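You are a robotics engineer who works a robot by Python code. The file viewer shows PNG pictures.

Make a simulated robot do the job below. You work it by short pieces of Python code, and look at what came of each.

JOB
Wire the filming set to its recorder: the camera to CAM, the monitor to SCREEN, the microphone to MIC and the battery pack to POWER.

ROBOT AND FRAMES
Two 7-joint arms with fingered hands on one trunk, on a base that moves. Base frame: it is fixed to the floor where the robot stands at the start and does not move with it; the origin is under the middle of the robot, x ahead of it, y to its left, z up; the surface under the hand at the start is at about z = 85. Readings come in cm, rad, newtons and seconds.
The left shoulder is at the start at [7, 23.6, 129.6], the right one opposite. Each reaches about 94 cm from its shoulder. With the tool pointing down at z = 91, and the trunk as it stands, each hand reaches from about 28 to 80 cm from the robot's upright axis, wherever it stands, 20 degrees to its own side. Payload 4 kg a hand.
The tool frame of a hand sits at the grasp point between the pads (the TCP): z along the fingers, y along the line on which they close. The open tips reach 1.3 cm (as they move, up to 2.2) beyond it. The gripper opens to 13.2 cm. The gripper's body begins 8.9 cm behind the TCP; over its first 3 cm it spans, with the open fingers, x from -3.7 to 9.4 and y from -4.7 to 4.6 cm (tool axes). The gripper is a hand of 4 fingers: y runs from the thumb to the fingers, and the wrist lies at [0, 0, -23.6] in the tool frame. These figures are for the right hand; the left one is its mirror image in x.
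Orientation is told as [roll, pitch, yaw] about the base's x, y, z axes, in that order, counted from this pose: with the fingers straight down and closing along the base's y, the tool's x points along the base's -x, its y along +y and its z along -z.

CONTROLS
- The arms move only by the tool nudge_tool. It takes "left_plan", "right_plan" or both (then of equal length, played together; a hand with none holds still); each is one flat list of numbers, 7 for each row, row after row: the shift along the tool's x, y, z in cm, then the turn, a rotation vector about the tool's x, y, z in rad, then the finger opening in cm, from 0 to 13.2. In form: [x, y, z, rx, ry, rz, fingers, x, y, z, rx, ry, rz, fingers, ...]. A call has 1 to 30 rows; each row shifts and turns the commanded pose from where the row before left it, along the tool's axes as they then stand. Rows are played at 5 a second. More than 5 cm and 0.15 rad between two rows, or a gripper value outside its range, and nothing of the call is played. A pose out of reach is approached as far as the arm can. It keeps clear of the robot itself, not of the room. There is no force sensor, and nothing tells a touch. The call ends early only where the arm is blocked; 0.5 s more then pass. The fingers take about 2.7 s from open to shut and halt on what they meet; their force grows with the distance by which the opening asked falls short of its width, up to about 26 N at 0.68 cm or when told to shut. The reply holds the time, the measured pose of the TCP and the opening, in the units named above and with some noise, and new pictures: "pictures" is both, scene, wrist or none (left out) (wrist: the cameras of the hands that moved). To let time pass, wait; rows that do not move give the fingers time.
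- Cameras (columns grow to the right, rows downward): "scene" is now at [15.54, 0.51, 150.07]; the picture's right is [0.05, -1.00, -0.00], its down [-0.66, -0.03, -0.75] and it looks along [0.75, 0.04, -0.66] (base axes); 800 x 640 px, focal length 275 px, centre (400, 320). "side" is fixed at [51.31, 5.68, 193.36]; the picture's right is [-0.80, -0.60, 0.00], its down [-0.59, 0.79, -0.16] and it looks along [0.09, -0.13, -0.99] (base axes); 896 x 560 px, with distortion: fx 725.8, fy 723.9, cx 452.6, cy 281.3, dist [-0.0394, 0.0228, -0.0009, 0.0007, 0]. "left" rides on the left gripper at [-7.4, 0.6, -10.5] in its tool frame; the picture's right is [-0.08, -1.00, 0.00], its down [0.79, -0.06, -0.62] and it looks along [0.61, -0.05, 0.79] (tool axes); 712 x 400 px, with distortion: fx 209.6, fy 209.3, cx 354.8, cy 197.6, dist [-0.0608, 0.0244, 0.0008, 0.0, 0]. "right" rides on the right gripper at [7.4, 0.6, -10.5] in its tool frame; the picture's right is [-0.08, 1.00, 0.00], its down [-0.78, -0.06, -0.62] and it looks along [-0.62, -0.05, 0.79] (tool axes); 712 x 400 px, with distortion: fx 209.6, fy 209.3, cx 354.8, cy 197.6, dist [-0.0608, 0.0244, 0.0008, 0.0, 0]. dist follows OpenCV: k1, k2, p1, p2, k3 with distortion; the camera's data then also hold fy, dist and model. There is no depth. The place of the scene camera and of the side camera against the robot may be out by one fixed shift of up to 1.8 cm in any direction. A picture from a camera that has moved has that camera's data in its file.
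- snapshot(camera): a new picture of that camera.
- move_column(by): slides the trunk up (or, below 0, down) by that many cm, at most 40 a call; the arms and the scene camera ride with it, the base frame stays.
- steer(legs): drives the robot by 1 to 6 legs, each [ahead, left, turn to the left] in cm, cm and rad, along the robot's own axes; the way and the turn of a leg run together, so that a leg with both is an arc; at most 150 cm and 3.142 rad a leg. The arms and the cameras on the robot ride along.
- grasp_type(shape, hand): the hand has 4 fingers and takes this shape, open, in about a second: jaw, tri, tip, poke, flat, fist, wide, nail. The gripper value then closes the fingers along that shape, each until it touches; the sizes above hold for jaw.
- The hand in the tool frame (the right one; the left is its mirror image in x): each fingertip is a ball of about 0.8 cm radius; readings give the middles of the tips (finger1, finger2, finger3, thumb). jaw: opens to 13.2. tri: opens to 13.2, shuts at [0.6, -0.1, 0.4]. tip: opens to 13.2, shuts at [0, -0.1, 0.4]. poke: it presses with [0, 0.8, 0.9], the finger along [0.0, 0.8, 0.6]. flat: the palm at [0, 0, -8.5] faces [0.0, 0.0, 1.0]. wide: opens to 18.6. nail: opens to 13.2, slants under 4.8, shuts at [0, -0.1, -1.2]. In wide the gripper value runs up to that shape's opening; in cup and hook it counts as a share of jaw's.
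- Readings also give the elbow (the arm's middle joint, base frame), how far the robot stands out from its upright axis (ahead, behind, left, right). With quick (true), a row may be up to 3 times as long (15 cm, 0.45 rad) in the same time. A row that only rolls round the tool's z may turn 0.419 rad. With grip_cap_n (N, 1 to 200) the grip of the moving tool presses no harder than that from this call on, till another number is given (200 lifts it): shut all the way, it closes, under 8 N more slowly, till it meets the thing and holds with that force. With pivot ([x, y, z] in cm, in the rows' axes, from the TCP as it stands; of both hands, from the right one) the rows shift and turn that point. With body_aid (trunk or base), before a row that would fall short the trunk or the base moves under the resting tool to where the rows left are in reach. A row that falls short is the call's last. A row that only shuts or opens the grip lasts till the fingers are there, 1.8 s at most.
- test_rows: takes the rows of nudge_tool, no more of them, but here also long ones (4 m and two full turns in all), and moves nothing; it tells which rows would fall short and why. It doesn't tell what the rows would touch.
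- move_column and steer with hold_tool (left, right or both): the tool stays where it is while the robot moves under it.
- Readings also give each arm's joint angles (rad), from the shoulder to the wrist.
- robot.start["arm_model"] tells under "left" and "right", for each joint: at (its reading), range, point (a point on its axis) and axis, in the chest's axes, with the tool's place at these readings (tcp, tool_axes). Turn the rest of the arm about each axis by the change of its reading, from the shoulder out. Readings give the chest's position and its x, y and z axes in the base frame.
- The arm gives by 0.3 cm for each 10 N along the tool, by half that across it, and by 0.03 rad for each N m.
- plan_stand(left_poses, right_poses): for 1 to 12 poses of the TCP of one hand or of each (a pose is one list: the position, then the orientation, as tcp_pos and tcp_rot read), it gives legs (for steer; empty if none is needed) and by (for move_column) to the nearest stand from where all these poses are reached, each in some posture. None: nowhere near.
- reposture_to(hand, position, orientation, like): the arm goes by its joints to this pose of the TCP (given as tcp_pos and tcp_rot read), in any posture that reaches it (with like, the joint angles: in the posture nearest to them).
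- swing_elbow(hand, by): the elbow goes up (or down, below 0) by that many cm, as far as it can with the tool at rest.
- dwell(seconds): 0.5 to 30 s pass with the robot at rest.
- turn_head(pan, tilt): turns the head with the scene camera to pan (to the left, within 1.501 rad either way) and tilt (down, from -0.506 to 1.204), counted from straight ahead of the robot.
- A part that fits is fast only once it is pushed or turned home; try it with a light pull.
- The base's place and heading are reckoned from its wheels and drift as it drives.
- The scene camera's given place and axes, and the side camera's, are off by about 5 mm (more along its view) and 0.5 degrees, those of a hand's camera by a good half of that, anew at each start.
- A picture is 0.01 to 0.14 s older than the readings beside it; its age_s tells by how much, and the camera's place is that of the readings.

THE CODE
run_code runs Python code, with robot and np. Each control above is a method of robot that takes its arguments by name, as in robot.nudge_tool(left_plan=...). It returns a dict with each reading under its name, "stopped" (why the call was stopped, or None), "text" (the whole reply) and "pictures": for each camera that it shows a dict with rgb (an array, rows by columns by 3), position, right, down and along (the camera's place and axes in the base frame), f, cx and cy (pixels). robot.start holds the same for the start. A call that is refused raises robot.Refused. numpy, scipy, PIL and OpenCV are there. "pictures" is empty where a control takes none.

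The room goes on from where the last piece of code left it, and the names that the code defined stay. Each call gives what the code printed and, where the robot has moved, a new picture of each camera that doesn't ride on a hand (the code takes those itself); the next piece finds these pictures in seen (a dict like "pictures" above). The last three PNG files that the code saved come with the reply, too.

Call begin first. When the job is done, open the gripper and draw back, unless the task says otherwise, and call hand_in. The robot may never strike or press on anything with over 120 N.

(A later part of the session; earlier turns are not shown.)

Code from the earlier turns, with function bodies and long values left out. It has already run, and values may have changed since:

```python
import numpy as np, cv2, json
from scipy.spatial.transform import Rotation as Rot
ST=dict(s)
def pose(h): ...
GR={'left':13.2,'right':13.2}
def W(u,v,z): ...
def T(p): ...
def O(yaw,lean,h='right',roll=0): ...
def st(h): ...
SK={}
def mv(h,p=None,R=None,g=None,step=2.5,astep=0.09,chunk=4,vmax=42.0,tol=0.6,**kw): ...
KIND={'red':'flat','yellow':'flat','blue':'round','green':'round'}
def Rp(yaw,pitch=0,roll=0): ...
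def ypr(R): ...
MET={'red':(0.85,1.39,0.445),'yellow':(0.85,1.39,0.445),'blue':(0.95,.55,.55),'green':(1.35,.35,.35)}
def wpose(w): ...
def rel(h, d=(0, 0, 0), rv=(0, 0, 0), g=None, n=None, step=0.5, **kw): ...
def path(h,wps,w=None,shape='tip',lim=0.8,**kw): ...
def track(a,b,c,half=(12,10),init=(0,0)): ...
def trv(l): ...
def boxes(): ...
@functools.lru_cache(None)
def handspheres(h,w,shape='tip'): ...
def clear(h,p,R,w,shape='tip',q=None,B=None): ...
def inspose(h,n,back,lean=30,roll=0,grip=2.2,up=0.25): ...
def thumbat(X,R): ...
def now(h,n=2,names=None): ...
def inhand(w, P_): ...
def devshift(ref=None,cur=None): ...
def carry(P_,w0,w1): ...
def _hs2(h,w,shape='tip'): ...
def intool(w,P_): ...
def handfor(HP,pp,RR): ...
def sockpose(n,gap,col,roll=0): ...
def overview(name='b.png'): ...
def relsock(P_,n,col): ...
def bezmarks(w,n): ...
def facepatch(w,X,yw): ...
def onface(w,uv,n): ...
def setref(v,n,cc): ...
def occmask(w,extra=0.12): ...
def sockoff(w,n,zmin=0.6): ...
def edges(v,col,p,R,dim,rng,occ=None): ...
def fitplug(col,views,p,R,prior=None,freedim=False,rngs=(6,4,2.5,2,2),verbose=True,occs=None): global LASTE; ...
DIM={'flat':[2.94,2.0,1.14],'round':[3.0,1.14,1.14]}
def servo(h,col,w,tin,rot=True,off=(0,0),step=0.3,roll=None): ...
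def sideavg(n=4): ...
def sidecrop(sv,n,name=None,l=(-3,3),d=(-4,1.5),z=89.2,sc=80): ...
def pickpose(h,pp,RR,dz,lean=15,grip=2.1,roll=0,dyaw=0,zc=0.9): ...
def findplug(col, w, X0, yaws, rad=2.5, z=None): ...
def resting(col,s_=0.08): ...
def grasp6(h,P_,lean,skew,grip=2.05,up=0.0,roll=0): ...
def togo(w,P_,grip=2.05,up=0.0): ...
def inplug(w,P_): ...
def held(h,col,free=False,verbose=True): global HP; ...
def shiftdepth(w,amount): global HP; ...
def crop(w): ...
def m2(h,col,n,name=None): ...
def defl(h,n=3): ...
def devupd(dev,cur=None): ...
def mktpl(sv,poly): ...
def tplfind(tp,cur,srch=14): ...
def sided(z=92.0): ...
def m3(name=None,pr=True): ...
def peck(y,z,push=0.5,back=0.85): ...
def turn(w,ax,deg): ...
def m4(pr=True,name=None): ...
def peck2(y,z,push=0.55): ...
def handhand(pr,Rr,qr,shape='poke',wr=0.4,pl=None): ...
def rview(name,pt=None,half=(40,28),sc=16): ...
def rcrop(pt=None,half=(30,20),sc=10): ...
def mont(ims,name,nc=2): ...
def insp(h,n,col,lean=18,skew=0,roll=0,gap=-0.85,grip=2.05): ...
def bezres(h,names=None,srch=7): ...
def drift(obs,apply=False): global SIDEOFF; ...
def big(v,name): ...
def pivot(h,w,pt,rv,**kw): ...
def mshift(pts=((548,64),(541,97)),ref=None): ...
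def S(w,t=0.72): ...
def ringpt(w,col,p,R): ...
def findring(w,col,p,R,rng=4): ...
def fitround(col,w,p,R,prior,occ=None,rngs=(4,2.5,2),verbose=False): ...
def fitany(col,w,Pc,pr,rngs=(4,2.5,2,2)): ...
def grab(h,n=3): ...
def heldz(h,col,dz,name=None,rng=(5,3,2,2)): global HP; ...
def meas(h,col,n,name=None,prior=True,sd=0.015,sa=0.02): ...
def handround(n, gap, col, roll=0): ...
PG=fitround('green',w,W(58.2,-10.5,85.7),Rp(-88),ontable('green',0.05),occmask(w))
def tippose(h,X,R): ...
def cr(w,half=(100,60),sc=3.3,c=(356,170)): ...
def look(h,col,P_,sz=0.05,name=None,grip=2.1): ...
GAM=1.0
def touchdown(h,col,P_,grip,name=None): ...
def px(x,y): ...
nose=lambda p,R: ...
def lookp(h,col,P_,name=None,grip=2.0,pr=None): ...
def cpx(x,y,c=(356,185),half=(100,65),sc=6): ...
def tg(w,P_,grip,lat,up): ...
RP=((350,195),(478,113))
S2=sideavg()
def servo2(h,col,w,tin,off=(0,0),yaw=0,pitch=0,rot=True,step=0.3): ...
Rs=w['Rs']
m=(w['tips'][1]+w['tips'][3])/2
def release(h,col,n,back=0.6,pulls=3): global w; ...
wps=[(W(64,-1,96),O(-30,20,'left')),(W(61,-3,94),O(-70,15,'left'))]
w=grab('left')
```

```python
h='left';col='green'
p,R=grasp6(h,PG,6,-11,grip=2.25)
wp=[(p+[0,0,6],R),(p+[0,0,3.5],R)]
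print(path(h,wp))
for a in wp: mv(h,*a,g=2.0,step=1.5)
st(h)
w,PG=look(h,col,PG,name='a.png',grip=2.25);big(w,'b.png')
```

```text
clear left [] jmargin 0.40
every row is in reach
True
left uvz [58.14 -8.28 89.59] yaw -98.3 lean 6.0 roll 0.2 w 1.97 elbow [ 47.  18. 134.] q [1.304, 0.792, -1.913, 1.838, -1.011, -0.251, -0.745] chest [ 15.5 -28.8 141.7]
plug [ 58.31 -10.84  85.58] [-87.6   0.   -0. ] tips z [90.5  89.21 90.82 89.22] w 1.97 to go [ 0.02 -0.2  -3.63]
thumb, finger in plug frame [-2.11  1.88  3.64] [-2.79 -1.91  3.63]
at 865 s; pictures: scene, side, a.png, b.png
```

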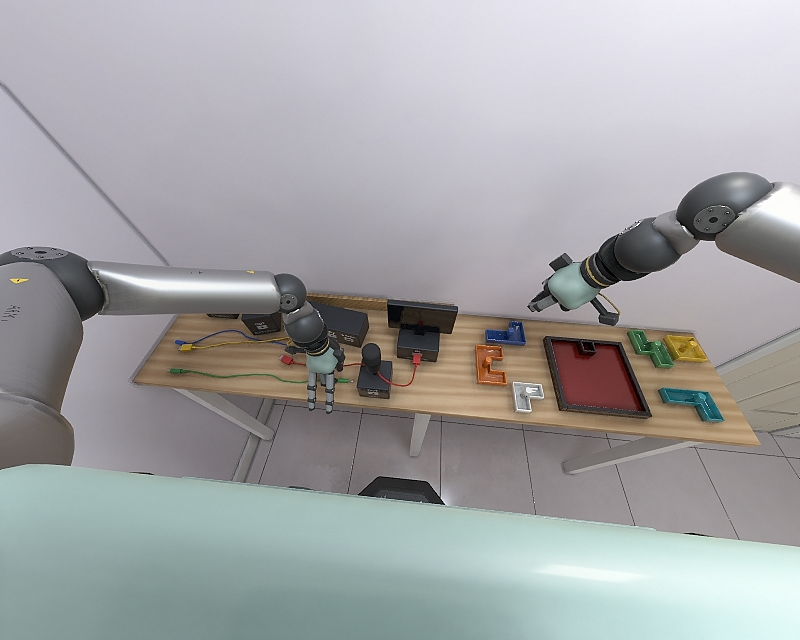

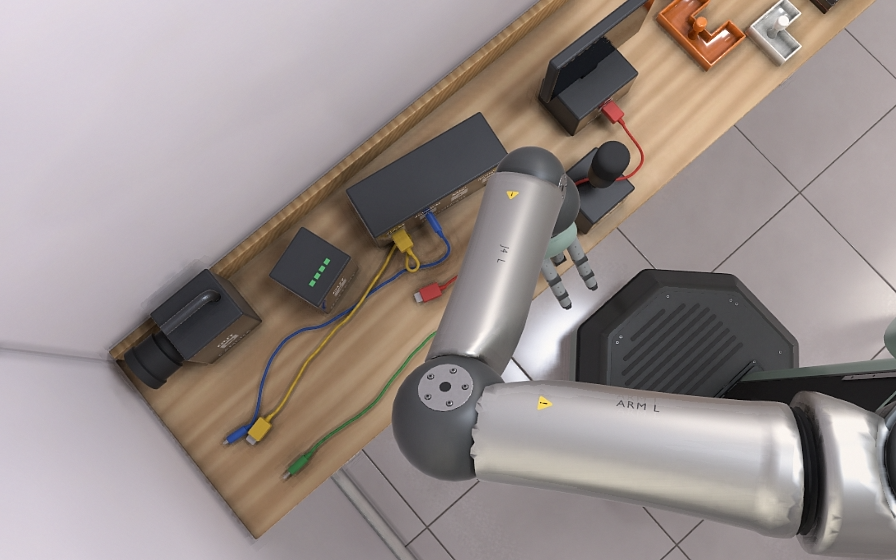

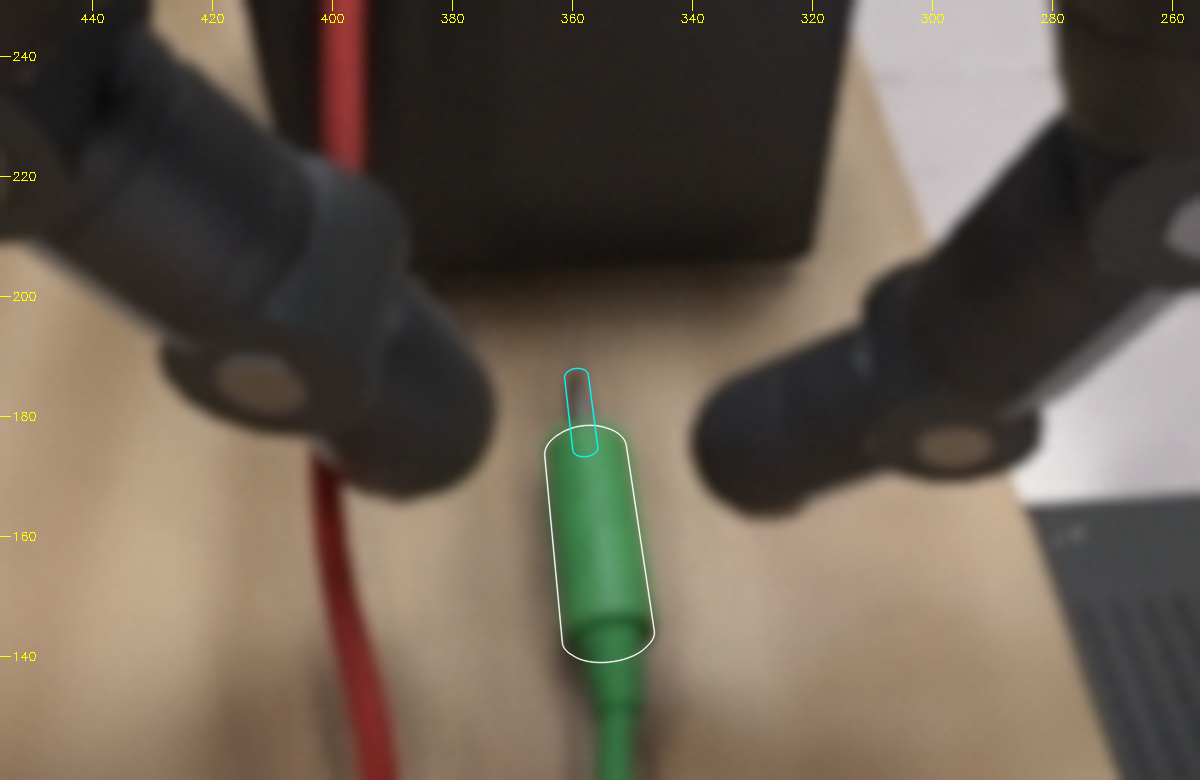

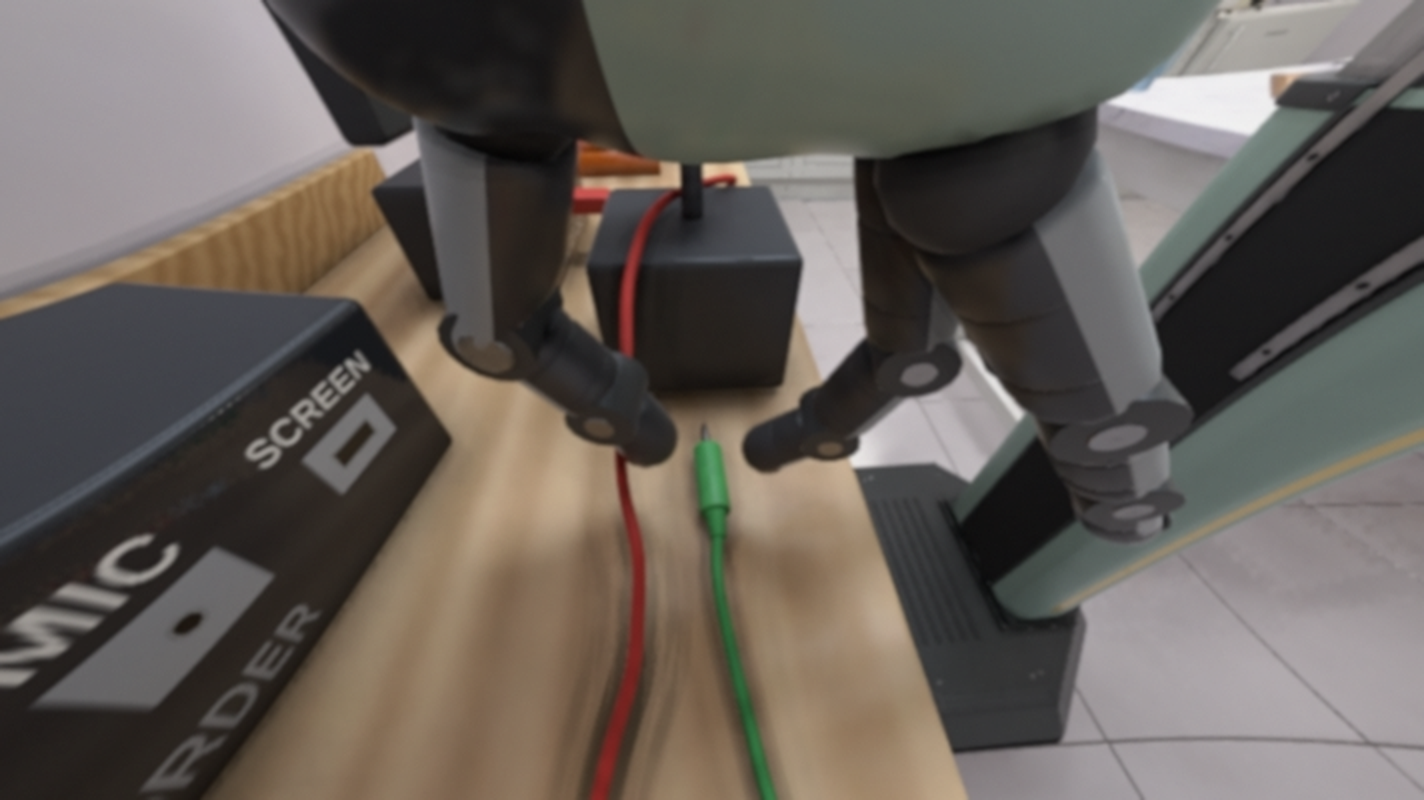

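```python
rel(h,(0,0,0),g=1.7,n=3)
w,PG=touchdown(h,col,PG,2.25,name='a.png');big(w,'b.png')
```

```text
plug [ 58.3  -10.85  85.58] [-87.8   0.   -0. ] tips z [90.51 89.1  90.97 89.32] w 1.75 to go [-0.02 -0.2  -3.62]
thumb, finger in plug frame [-2.21  1.67  3.74] [-2.68 -1.63  3.51]
to go [-0.02 -0.2  -3.62]
plug [ 58.26 -10.79  85.61] [-88.2   0.1   0. ] tips z [87.81 86.39 88.27 86.61] w 1.75 to go [-0.08  0.04 -0.9 ]
thumb, finger in plug frame [-1.98  1.73  1.01] [-2.43 -1.58  0.78]
to go [-0.08  0.04 -0.9 ]
86.75(0.00) 86.69(0.08) 86.55(0.08) 86.51(0.18) 86.54(0.35) 
plug [ 58.33 -10.74  85.62] [-88.3   0.1   0. ] tips z [87.46 86.06 87.93 86.22] w 1.67 to go [ 0.07  0.04 -0.53]
thumb, finger in plug frame [-1.85  1.59  0.61] [-2.58 -1.74  0.45]
at 875 s; pictures: scene, side, a.png, b.png
```

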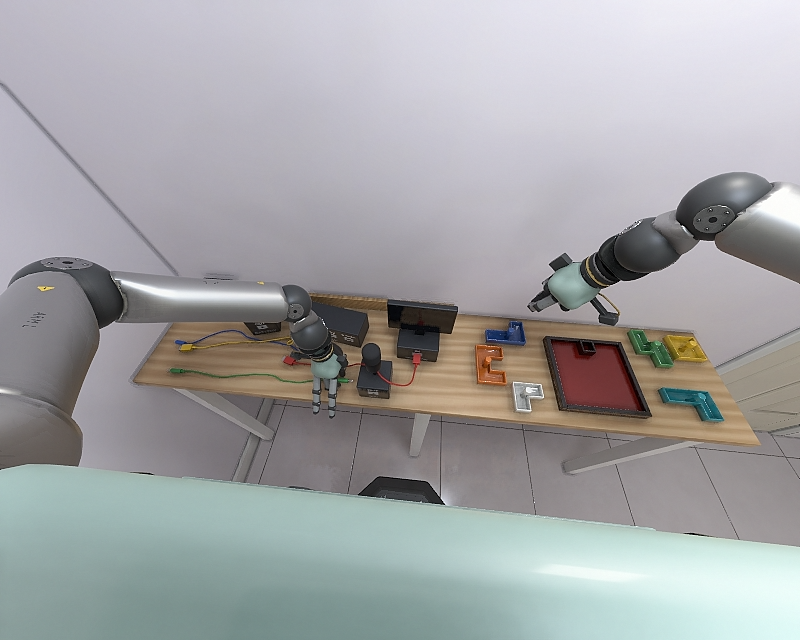

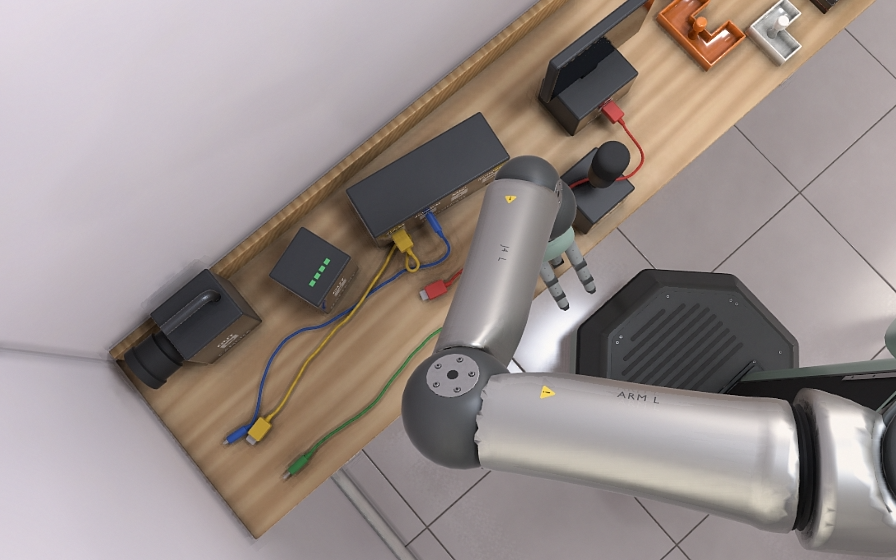

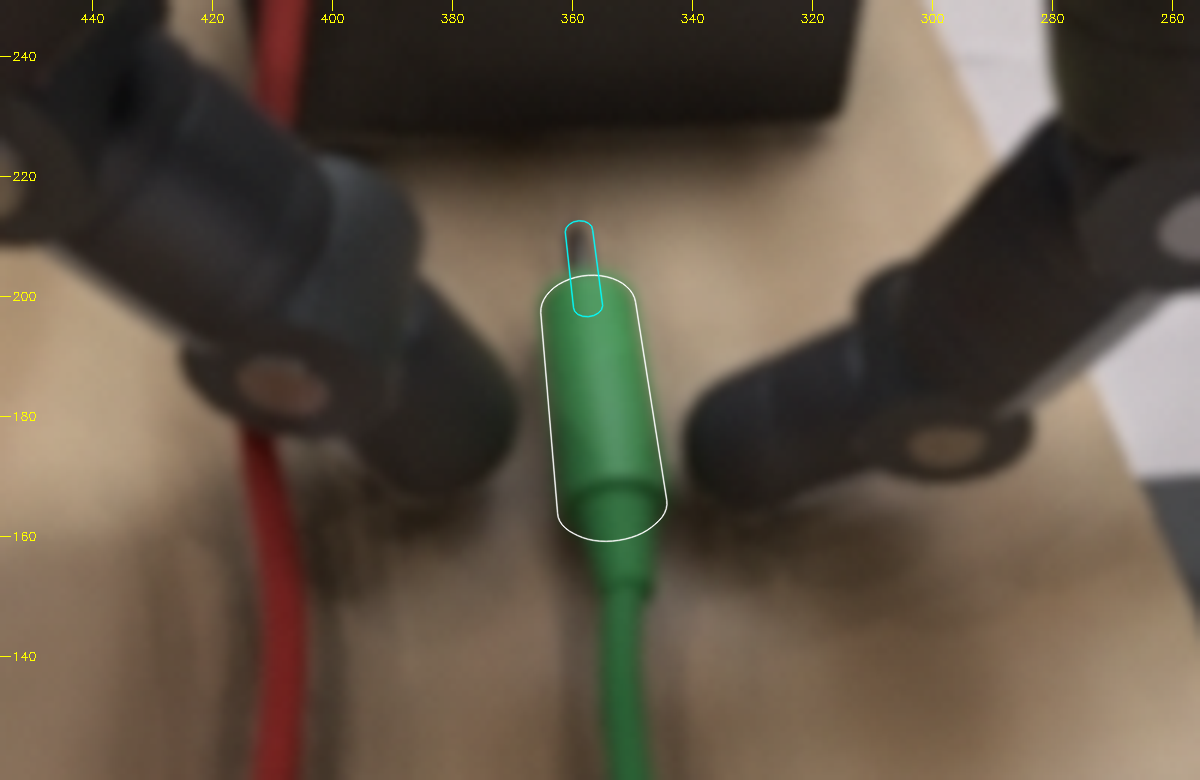

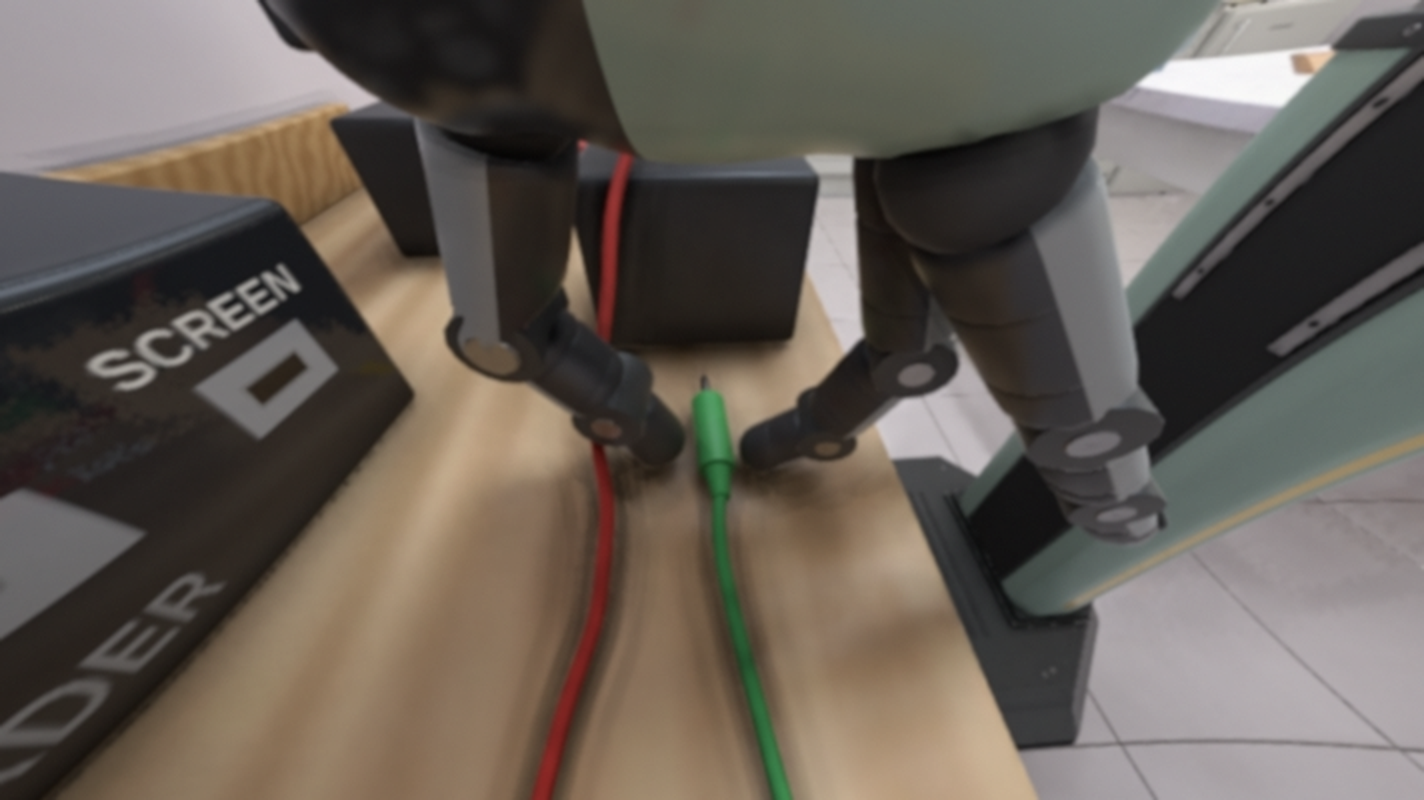

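```python
st(h);print(ST['left_fingertips'])
for i in range(2):
    w=grab(h);print(ST['left_fingertips'],w['tips'][:,2].round(2),T(w['p']).round(2),T(pose(h)[0]).round(2))
```

```text
left uvz [58.08 -8.49 86.52] yaw -98.4 lean 6.0 roll 0.2 w 1.67 elbow [ 47.  17. 132.] q [1.244, 0.757, -1.925, 1.761, -0.951, -0.265, -0.794] chest [ 15.5 -28.7 141.8]
[[-2.29, 10.22, -1.19], [-0.06, 1.69, 0.5], [2.29, 10.29, -1.17], [0.09, -1.71, 0.36]]
[[-2.29, 10.22, -1.19], [-0.06, 1.69, 0.5], [2.29, 10.29, -1.17], [-0.03, -1.69, 0.32]] [87.46 86.06 87.93 86.25] [58.16 -8.47 86.57] [58.06 -8.48 86.52]
[[-2.29, 10.22, -1.19], [-0.03, 1.6, 0.51], [2.29, 10.29, -1.17], [-0.03, -1.69, 0.32]] [87.46 86.04 87.93 86.24] [58.14 -8.47 86.56] [58.04 -8.48 86.51]
at 876 s; pictures: scene, side
```

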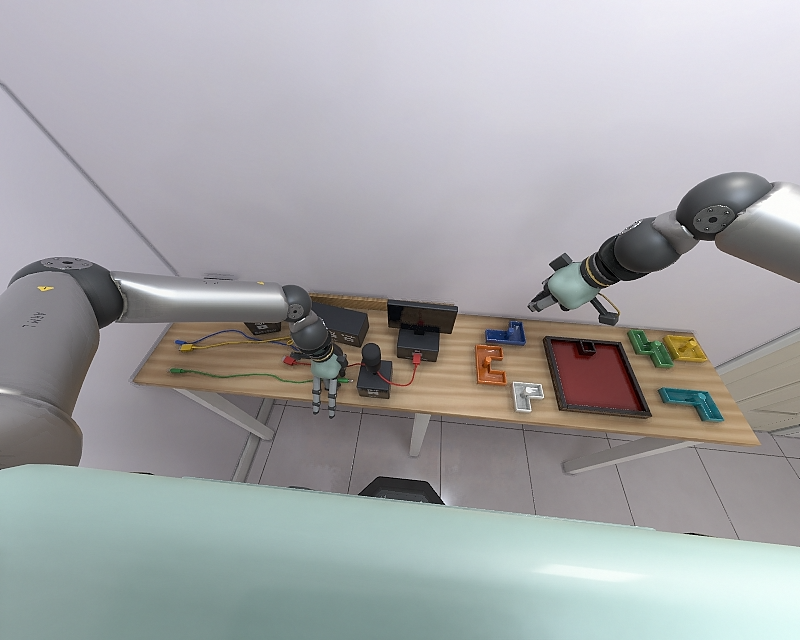

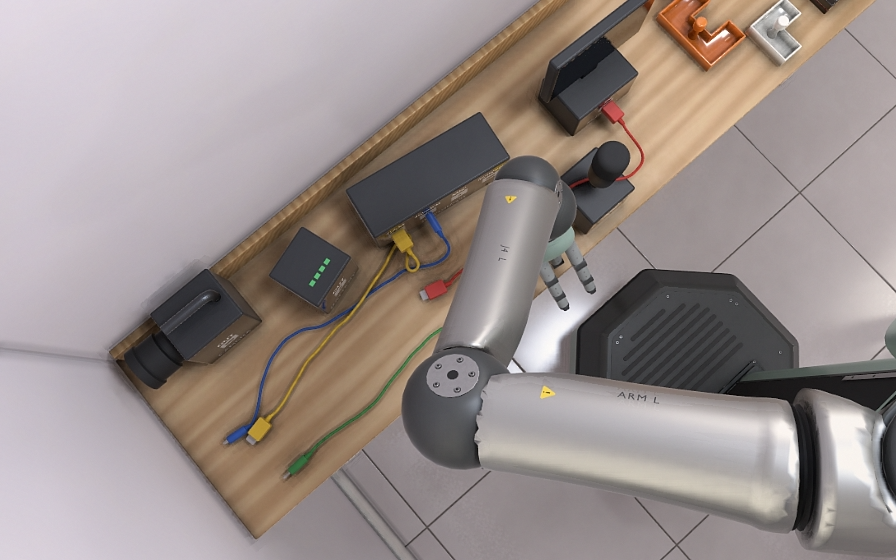

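```python
Rg=PG[1]
def rep():
    global w
    w=grab(h,2);print(np.array(ST[h+'_fingertips'])[[1,3]].ravel(),w['tips'][[1,3],2].round(2),T(w['p']).round(2),T(pose(h)[0]).round(2),ST[h+'_width'])
rel(h,(0,0,0.25));rep()
y=w['R'][:,1]*np.sign(w['R'][:,1]@Rg[:,1])
pivot(h,w,w['tips'][1],np.radians(4)*y-np.radians(2.5)*Rg[:,0]);rep();st(h)
for i in range(4):
    rel(h,(0,0,-0.12));rep()
```

```text
[ 0.    1.59  0.59  0.06 -1.87  0.42] [86.03 86.21] [58.21 -8.41 86.62] [58.1  -8.48 86.62] 1.55
[ 0.    1.59  0.59 -0.05 -1.73  0.25] [86.  86.2] [58.12 -8.66 86.52] [58.12 -8.44 86.5 ] 1.7
left uvz [58.12 -8.44 86.5 ] yaw -98.3 lean 2.2 roll -2.3 w 1.7 elbow [ 48.  15. 132.] q [1.26, 0.689, -1.929, 1.726, -1.042, -0.264, -0.728] chest [ 15.5 -28.9 141.8]
[ 0.    1.59  0.59  0.02 -1.79  0.41] [86.05 86.11] [58.13 -8.58 86.58] [58.18 -8.44 86.51] 1.53
[ 0.    1.59  0.59  0.04 -1.74  0.34] [86.   86.14] [58.11 -8.58 86.54] [58.15 -8.43 86.46] 1.68
[ 0.    1.59  0.59 -0.03 -1.82  0.41] [86.04 86.11] [58.3  -8.51 86.58] [58.17 -8.45 86.49] 1.53
[ 0.    1.59  0.59 -0.02 -1.72  0.4 ] [86.04 86.13] [58.33 -8.52 86.58] [58.19 -8.5  86.4 ] 1.5
at 882 s; pictures: scene, side
```

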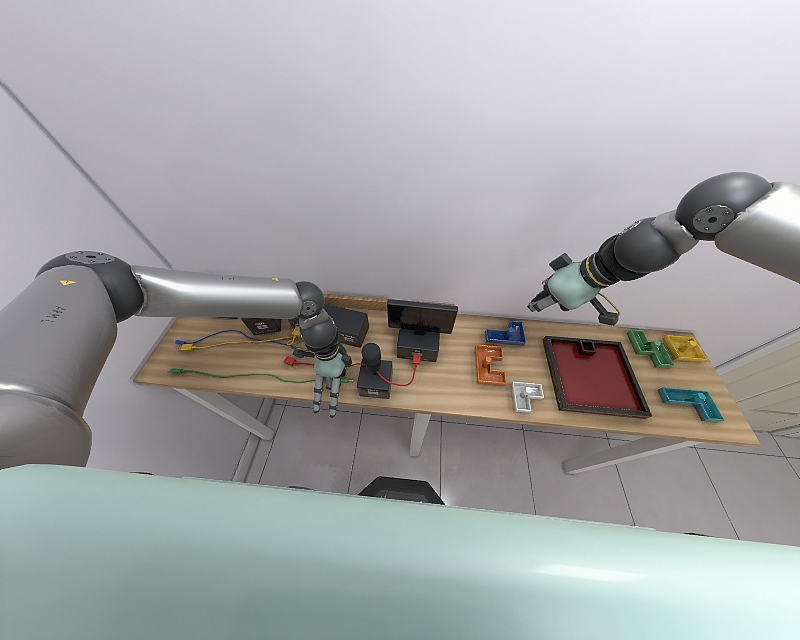

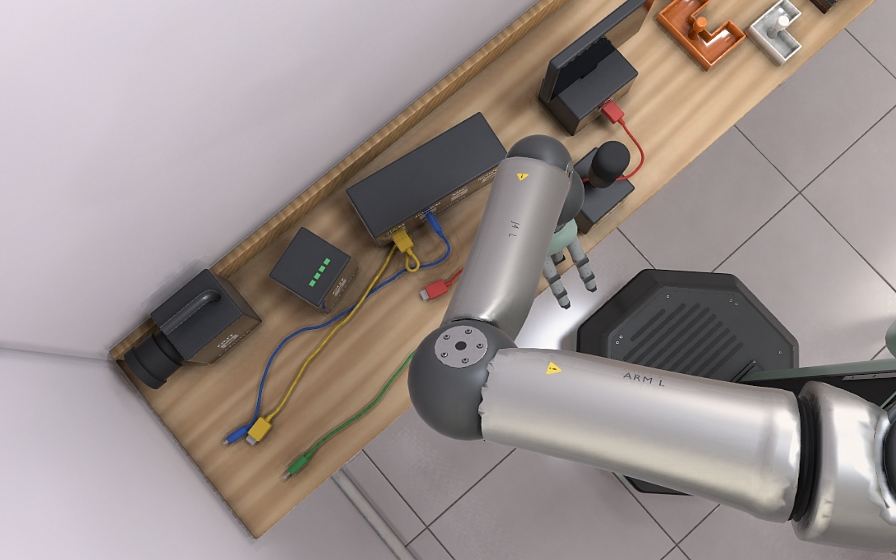

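```python
rel(h,(0,0,0.35));rep()
w,PG=look(h,col,PG,grip=2.25)
rel(h,(0,0,0),g=0.8,n=1,grip_cap_n=6);rel(h,(0,0,0),n=3)
w,PG=look(h,col,PG,name='a.png',grip=2.25);print(ST['left_fingertips'])
HP=intool(w,PG)
```

```text
[ 0.    1.59  0.59 -0.01 -1.95  0.4 ] [86.01 86.08] [58.12 -8.44 86.55] [58.12 -8.57 86.57] 1.6
plug [ 58.38 -10.64  85.6 ] [-87.8   0.1  -0. ] tips z [88.01 86.04 88.18 86.12] w 1.48 to go [ 0.08  0.09 -0.48]
thumb, finger in plug frame [-1.86  1.56  0.52] [-2.47 -1.73  0.44]
plug [ 58.42 -10.77  85.61] [-90.6   0.1   0. ] tips z [86.67 86.09 86.85 86.07] w 1.05 to go [ 0.13  0.09 -0.47]
thumb, finger in plug frame [-1.99  1.09  0.46] [-2.33 -1.35  0.48]
[[-2.29, 8.44, 0.0], [-0.05, 1.05, 0.4], [2.32, 8.51, 0.01], [-0.03, -1.41, 0.33]]
at 886 s; pictures: scene, side, a.png
```

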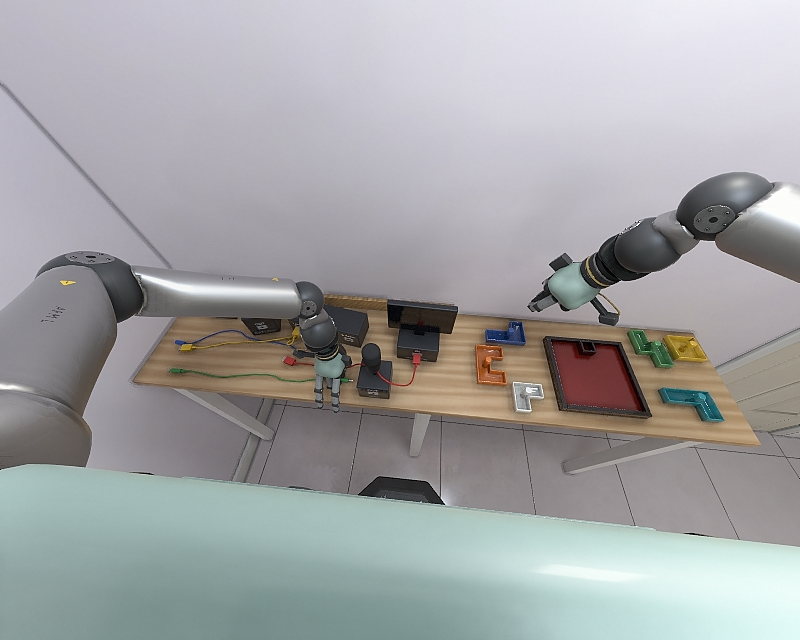

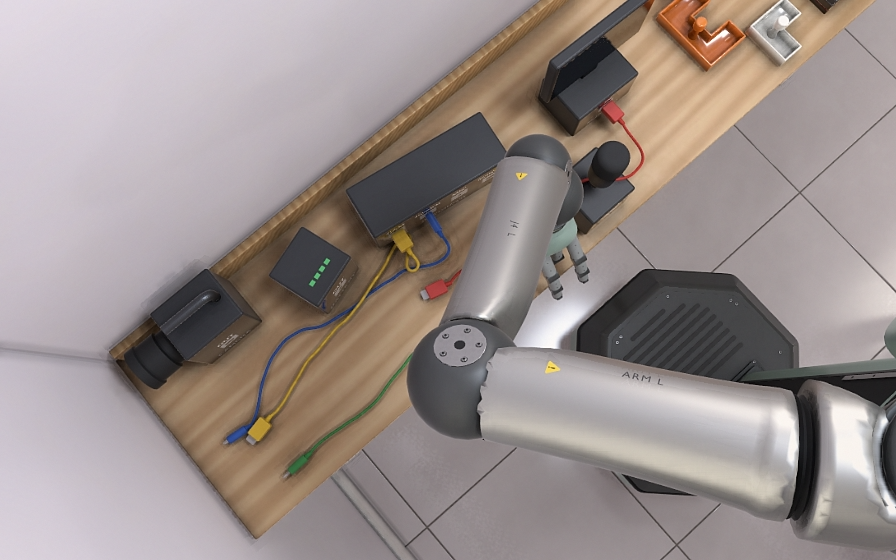

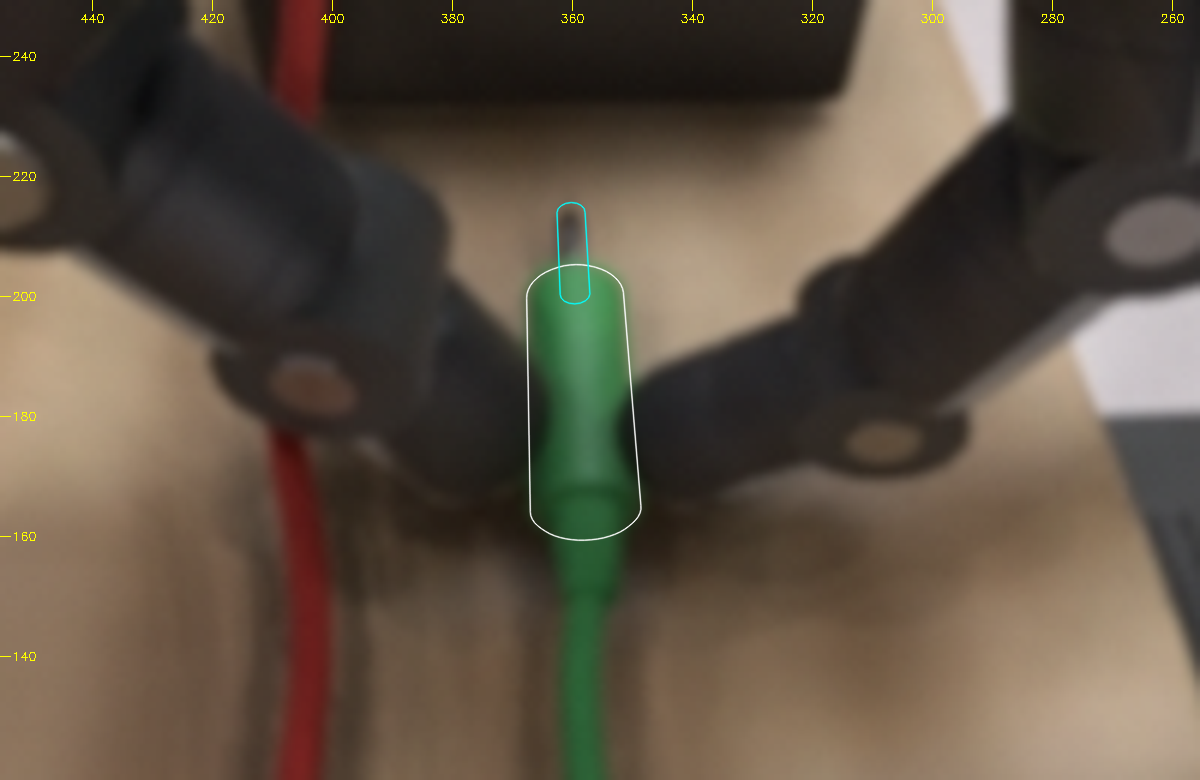

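```python
rel(h,(0,0,0.8),step=0.4)
w=heldz(h,col,0.47)
rel(h,W(0,2,2),step=0.5)
w=heldz(h,col,0.47,'a.png');big(w,'b.png');print(ST['left_fingertips'])
```

```text
plug [ 58.3  -10.63  86.19] [-92.7   0.5  -0.3] w 0.99 thumb, finger in plug frame [-1.96  1.04  0.46] [-2.24 -1.31  0.48]
plug [58.14 -8.55 88.21] [-92.9   1.   -0.4] w 0.99 thumb, finger in plug frame [-1.97  1.03  0.46] [-2.24 -1.32  0.49]
[[-2.31, 8.54, 0.09], [-0.05, 1.05, 0.4], [2.32, 8.51, 0.01], [0.01, -1.31, 0.34]]
at 890 s; pictures: scene, side, a.png, b.png
```

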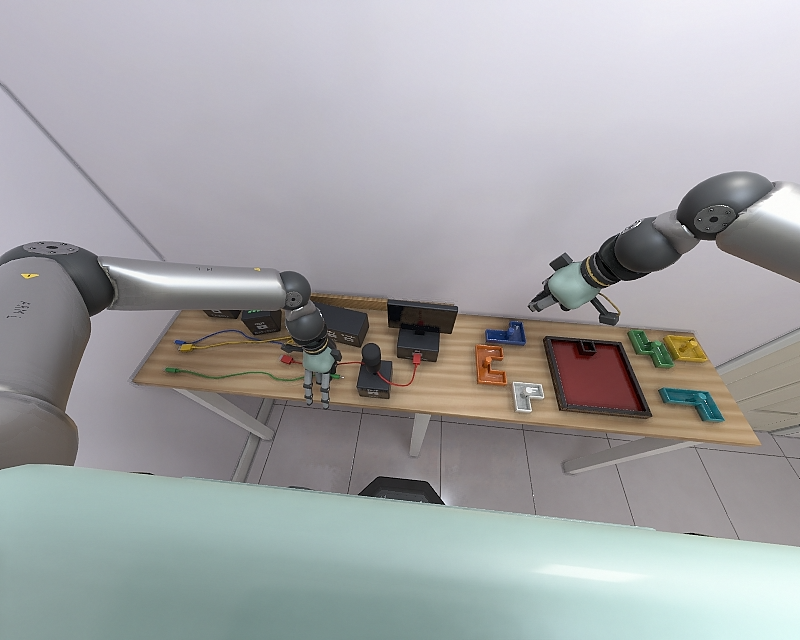

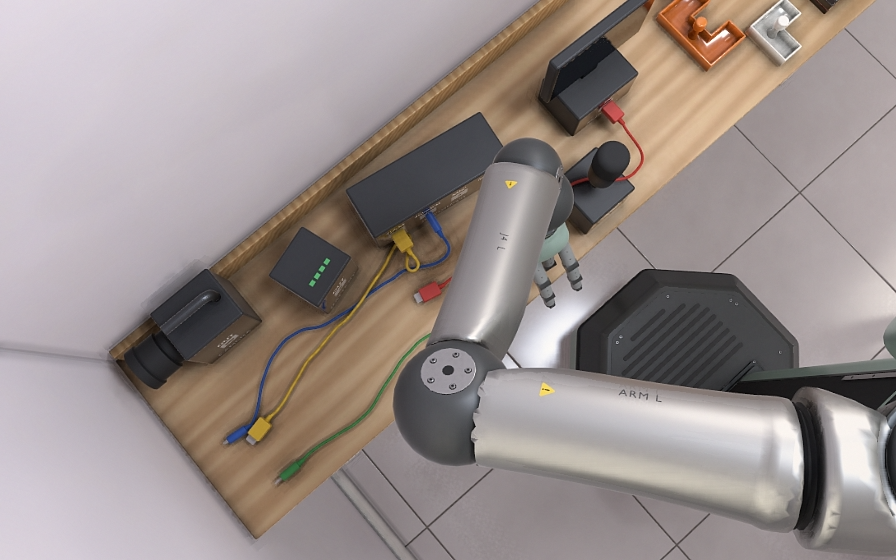

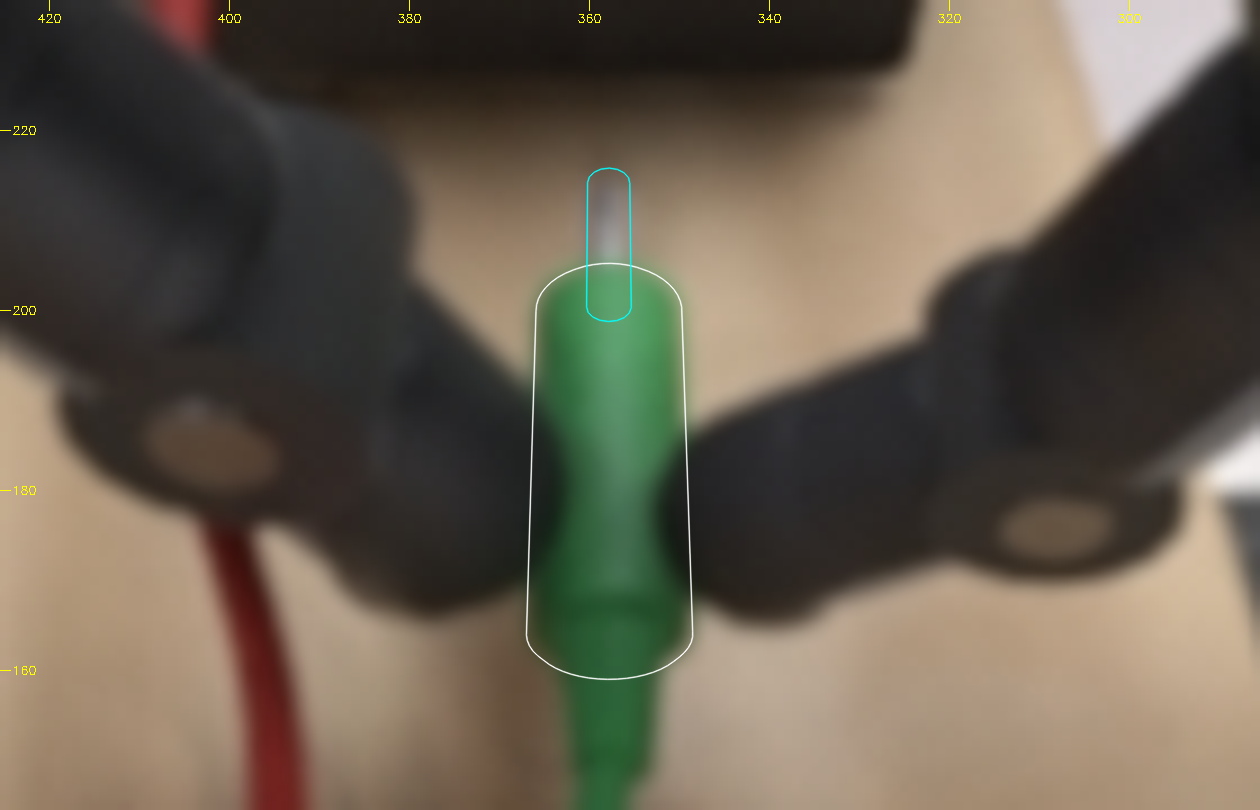

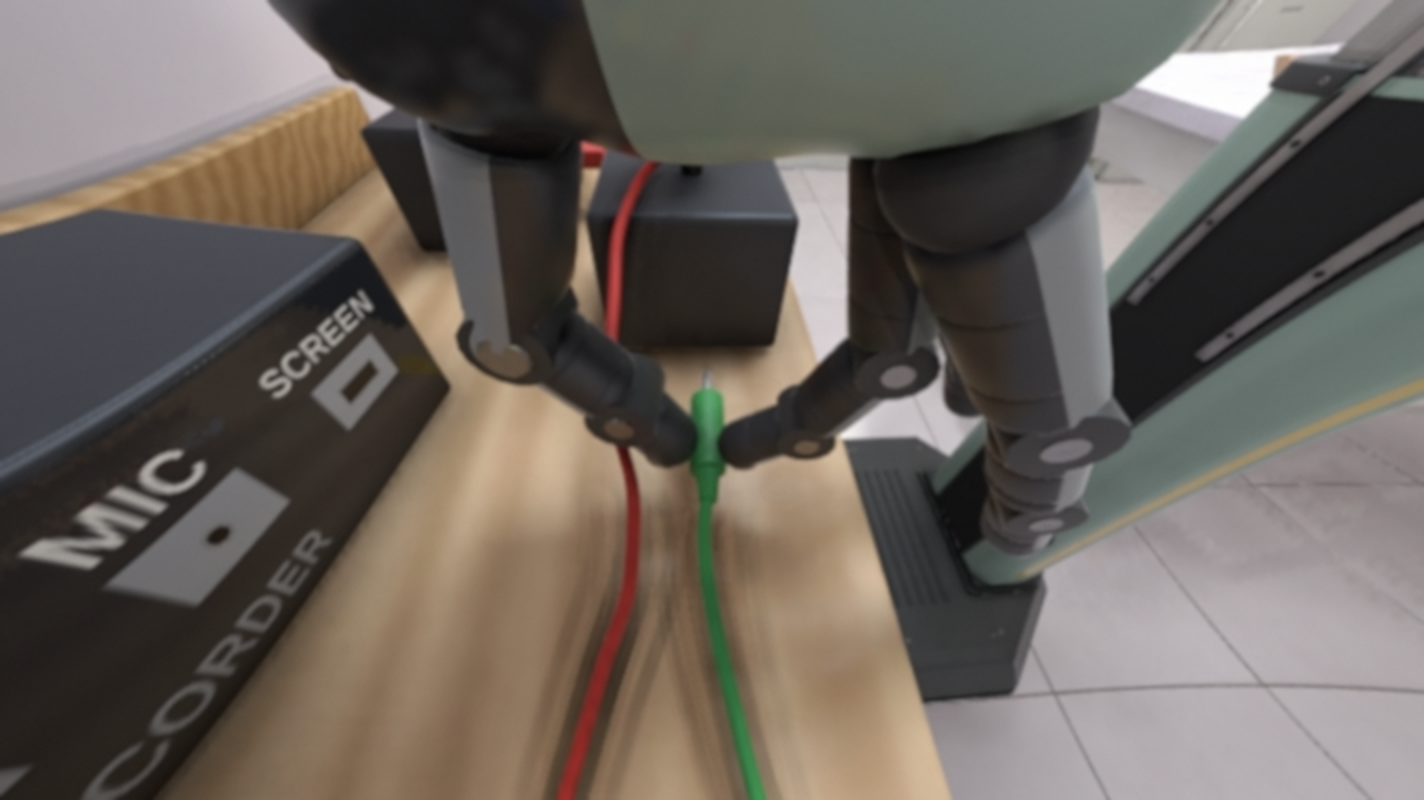

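```python
def plugpose(u,v,z,yaw,pitch=0):
    return W(u,v,z),Rp(yaw,pitch)
def handat(pp,RR,roll=0):
    best=None
    for sp in np.arange(-45,45.1,.5):
        p,R=handfor(HP,pp,RR@Rot.from_euler('x',sp,degrees=True).as_matrix());y=RR.T@R[:,1];y=y*np.sign(y[1]);e=abs(np.degrees(np.arcsin(y[2]))-roll)
        if best is None or e<best[0]: best=(e,p,R)
    return best[1:]
wp=[handat(*plugpose(60.5,-7.5,90.5,-80),-2),handat(*plugpose(63.5,-6,90.5,-50),-2),handat(*plugpose(66,-3.5,90,-20),-2),handround('MIC',1.2,col,-2)]
print(path(h,wp,w=1.0,shape='held'))
for gap in (0,-0.9,-1.35):
    p,R=handround('MIC',gap,col,-2);print(gap,{k:round(v,2) for k,v in clear(h,p,R,1.0,'held').items() if v<1})
```

```text
clear left [] jmargin 0.32
every row is in reach
True
0 {('f3', 'rec'): np.float64(0.79)}
-0.9 {('f3', 'rec'): np.float64(-0.1)}
-1.35 {('thtip', 'rec'): np.float64(0.89), ('th', 'rec'): np.float64(0.73), ('f3', 'rec'): np.float64(-0.54)}
at 890 s; pictures: scene, side
```

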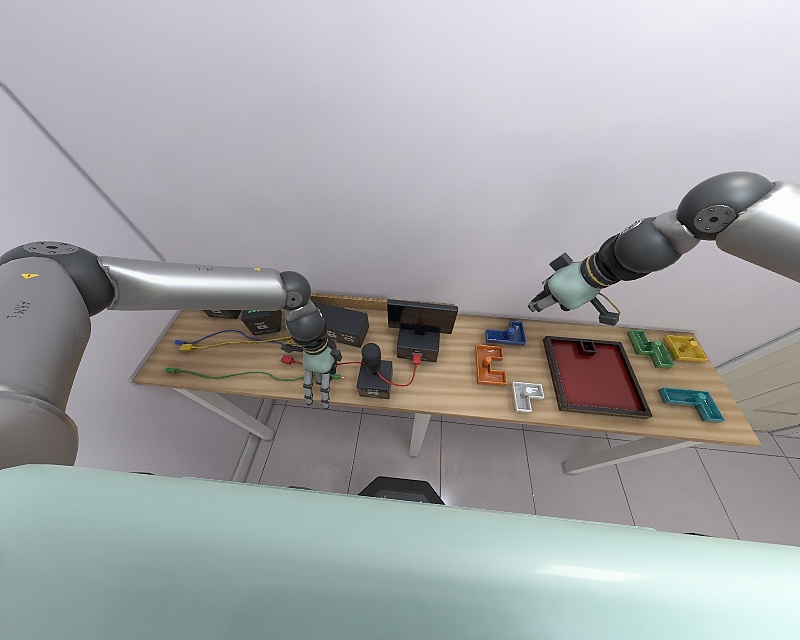

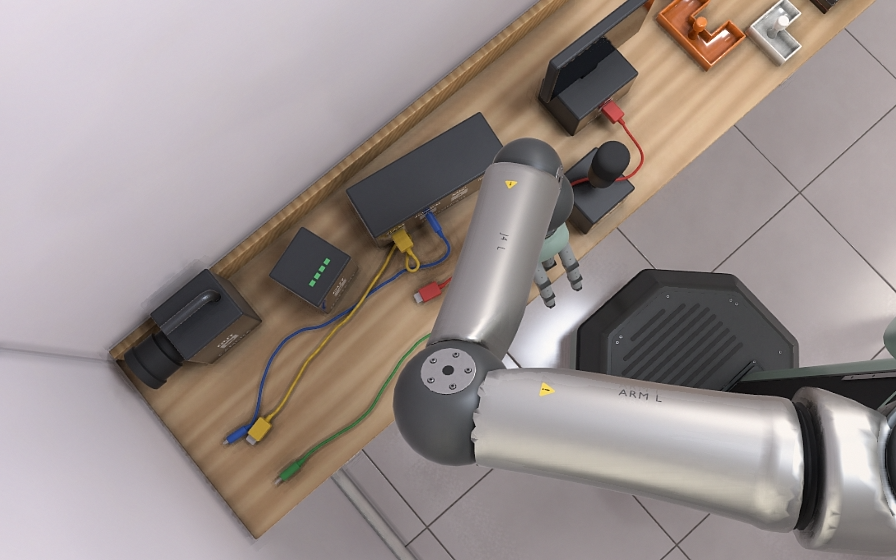

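```python
wp=[handat(*plugpose(60,-6.5,91,-82),-2),handat(*plugpose(63,-5,93,-52),-2),handat(*plugpose(66.5,-3,92.5,-18),-2),handround('MIC',1.2,col,-2)]
print(path(h,wp,w=1.0,shape='held'))
S2=sideavg(2)
for i,a in enumerate(wp):
    mv(h,*a,step=0.9,astep=0.06)
    if i in(1,): w=heldz(h,col,0.47)
st(h)
w=heldz(h,col,0.47)
w=meas(h,col,'MIC','a.png');big(w,'b.png')
```

```text
clear left [] jmargin 0.28
every row is in reach
True
plug [63.07 -4.99 93.11] [-52.9   4.5   0.3] w 0.98 thumb, finger in plug frame [-1.9   1.04  0.45] [-2.14 -1.31  0.5 ]
left uvz [65.79 -2.94 89.89] yaw -14.9 lean 1.3 roll -2.5 w 0.78 elbow [ 47.  17. 132.] q [1.25, 0.784, -1.737, 1.585, -1.133, -0.204, 0.497] chest [ 15.5 -28.7 141.4]
Traceback (most recent call last):
  File "code129", line 10, in heldz
    P_=fitany(col,w,Pc,pr,rng);w['P']=P_;HP=intool(w,P_);print('plug',T(P_[0]).round(2),ypr(P_[1]).round(1),'w',ST[h+'_width'],end=' ');inplug(w,P_)
  File "code129", line 2, in fitany
    if KIND[col]=='round': return fitround(col,w,*Pc,pr,occmask(w),rngs)
                                  ~~~~~~~~^^^^^^^^^^^^^^^^^^^^^^^^^^^^^^
  File "code128", line 14, in fitround
    uv=proj(w,Xb@R.T+p);ax=np.ravel(proj(w,p))-np.ravel(proj(w,p-R[:,0]));ax/=np.linalg.norm(ax)
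  File "code2", line 22, in proj
    return cv2.projectPoints(Xc,np.zeros(3),np.zeros(3),K,D)[0].reshape(-1,2)
           ^^^^^^^^^^^^^^^^^^^^^^^^^^^^^^^^^^^^^^^^^^^^^^^^^^^^^^^^^^^^
AttributeError: 'NoneType' object has no attribute 'reshape'
at 901 s; pictures: scene, side
```

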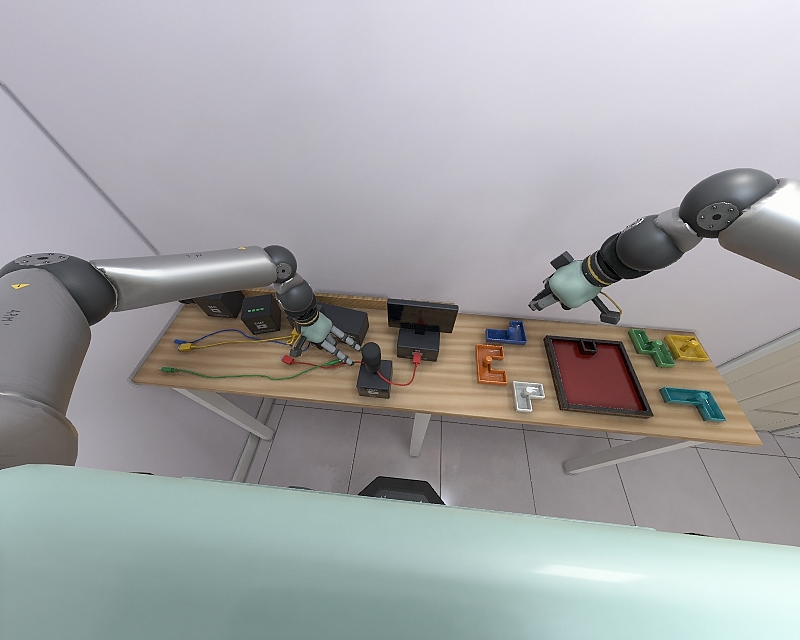

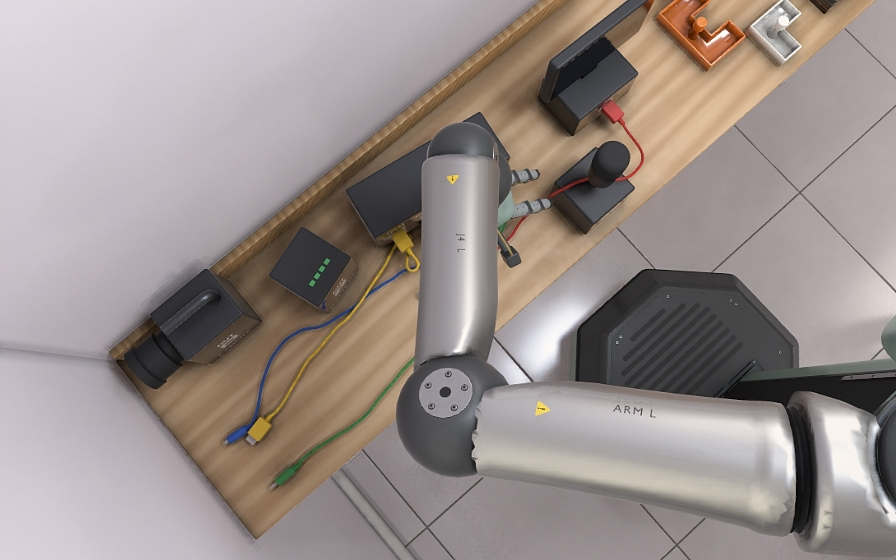

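```python
w=grab(h);big(w,'b.png')
rel(h,W(-2,0,5),g=1.8,step=1)
w=grab(h);big(w,'a.png');st(h)
```

```text
left uvz [63.86 -2.92 94.83] yaw -14.8 lean 1.4 roll -2.4 w 1.76 elbow [ 46.  19. 135.] q [1.326, 0.859, -1.716, 1.756, -1.225, -0.197, 0.6] chest [ 15.6 -28.8 141.6]
at 904 s; pictures: scene, side, b.png, a.png
```

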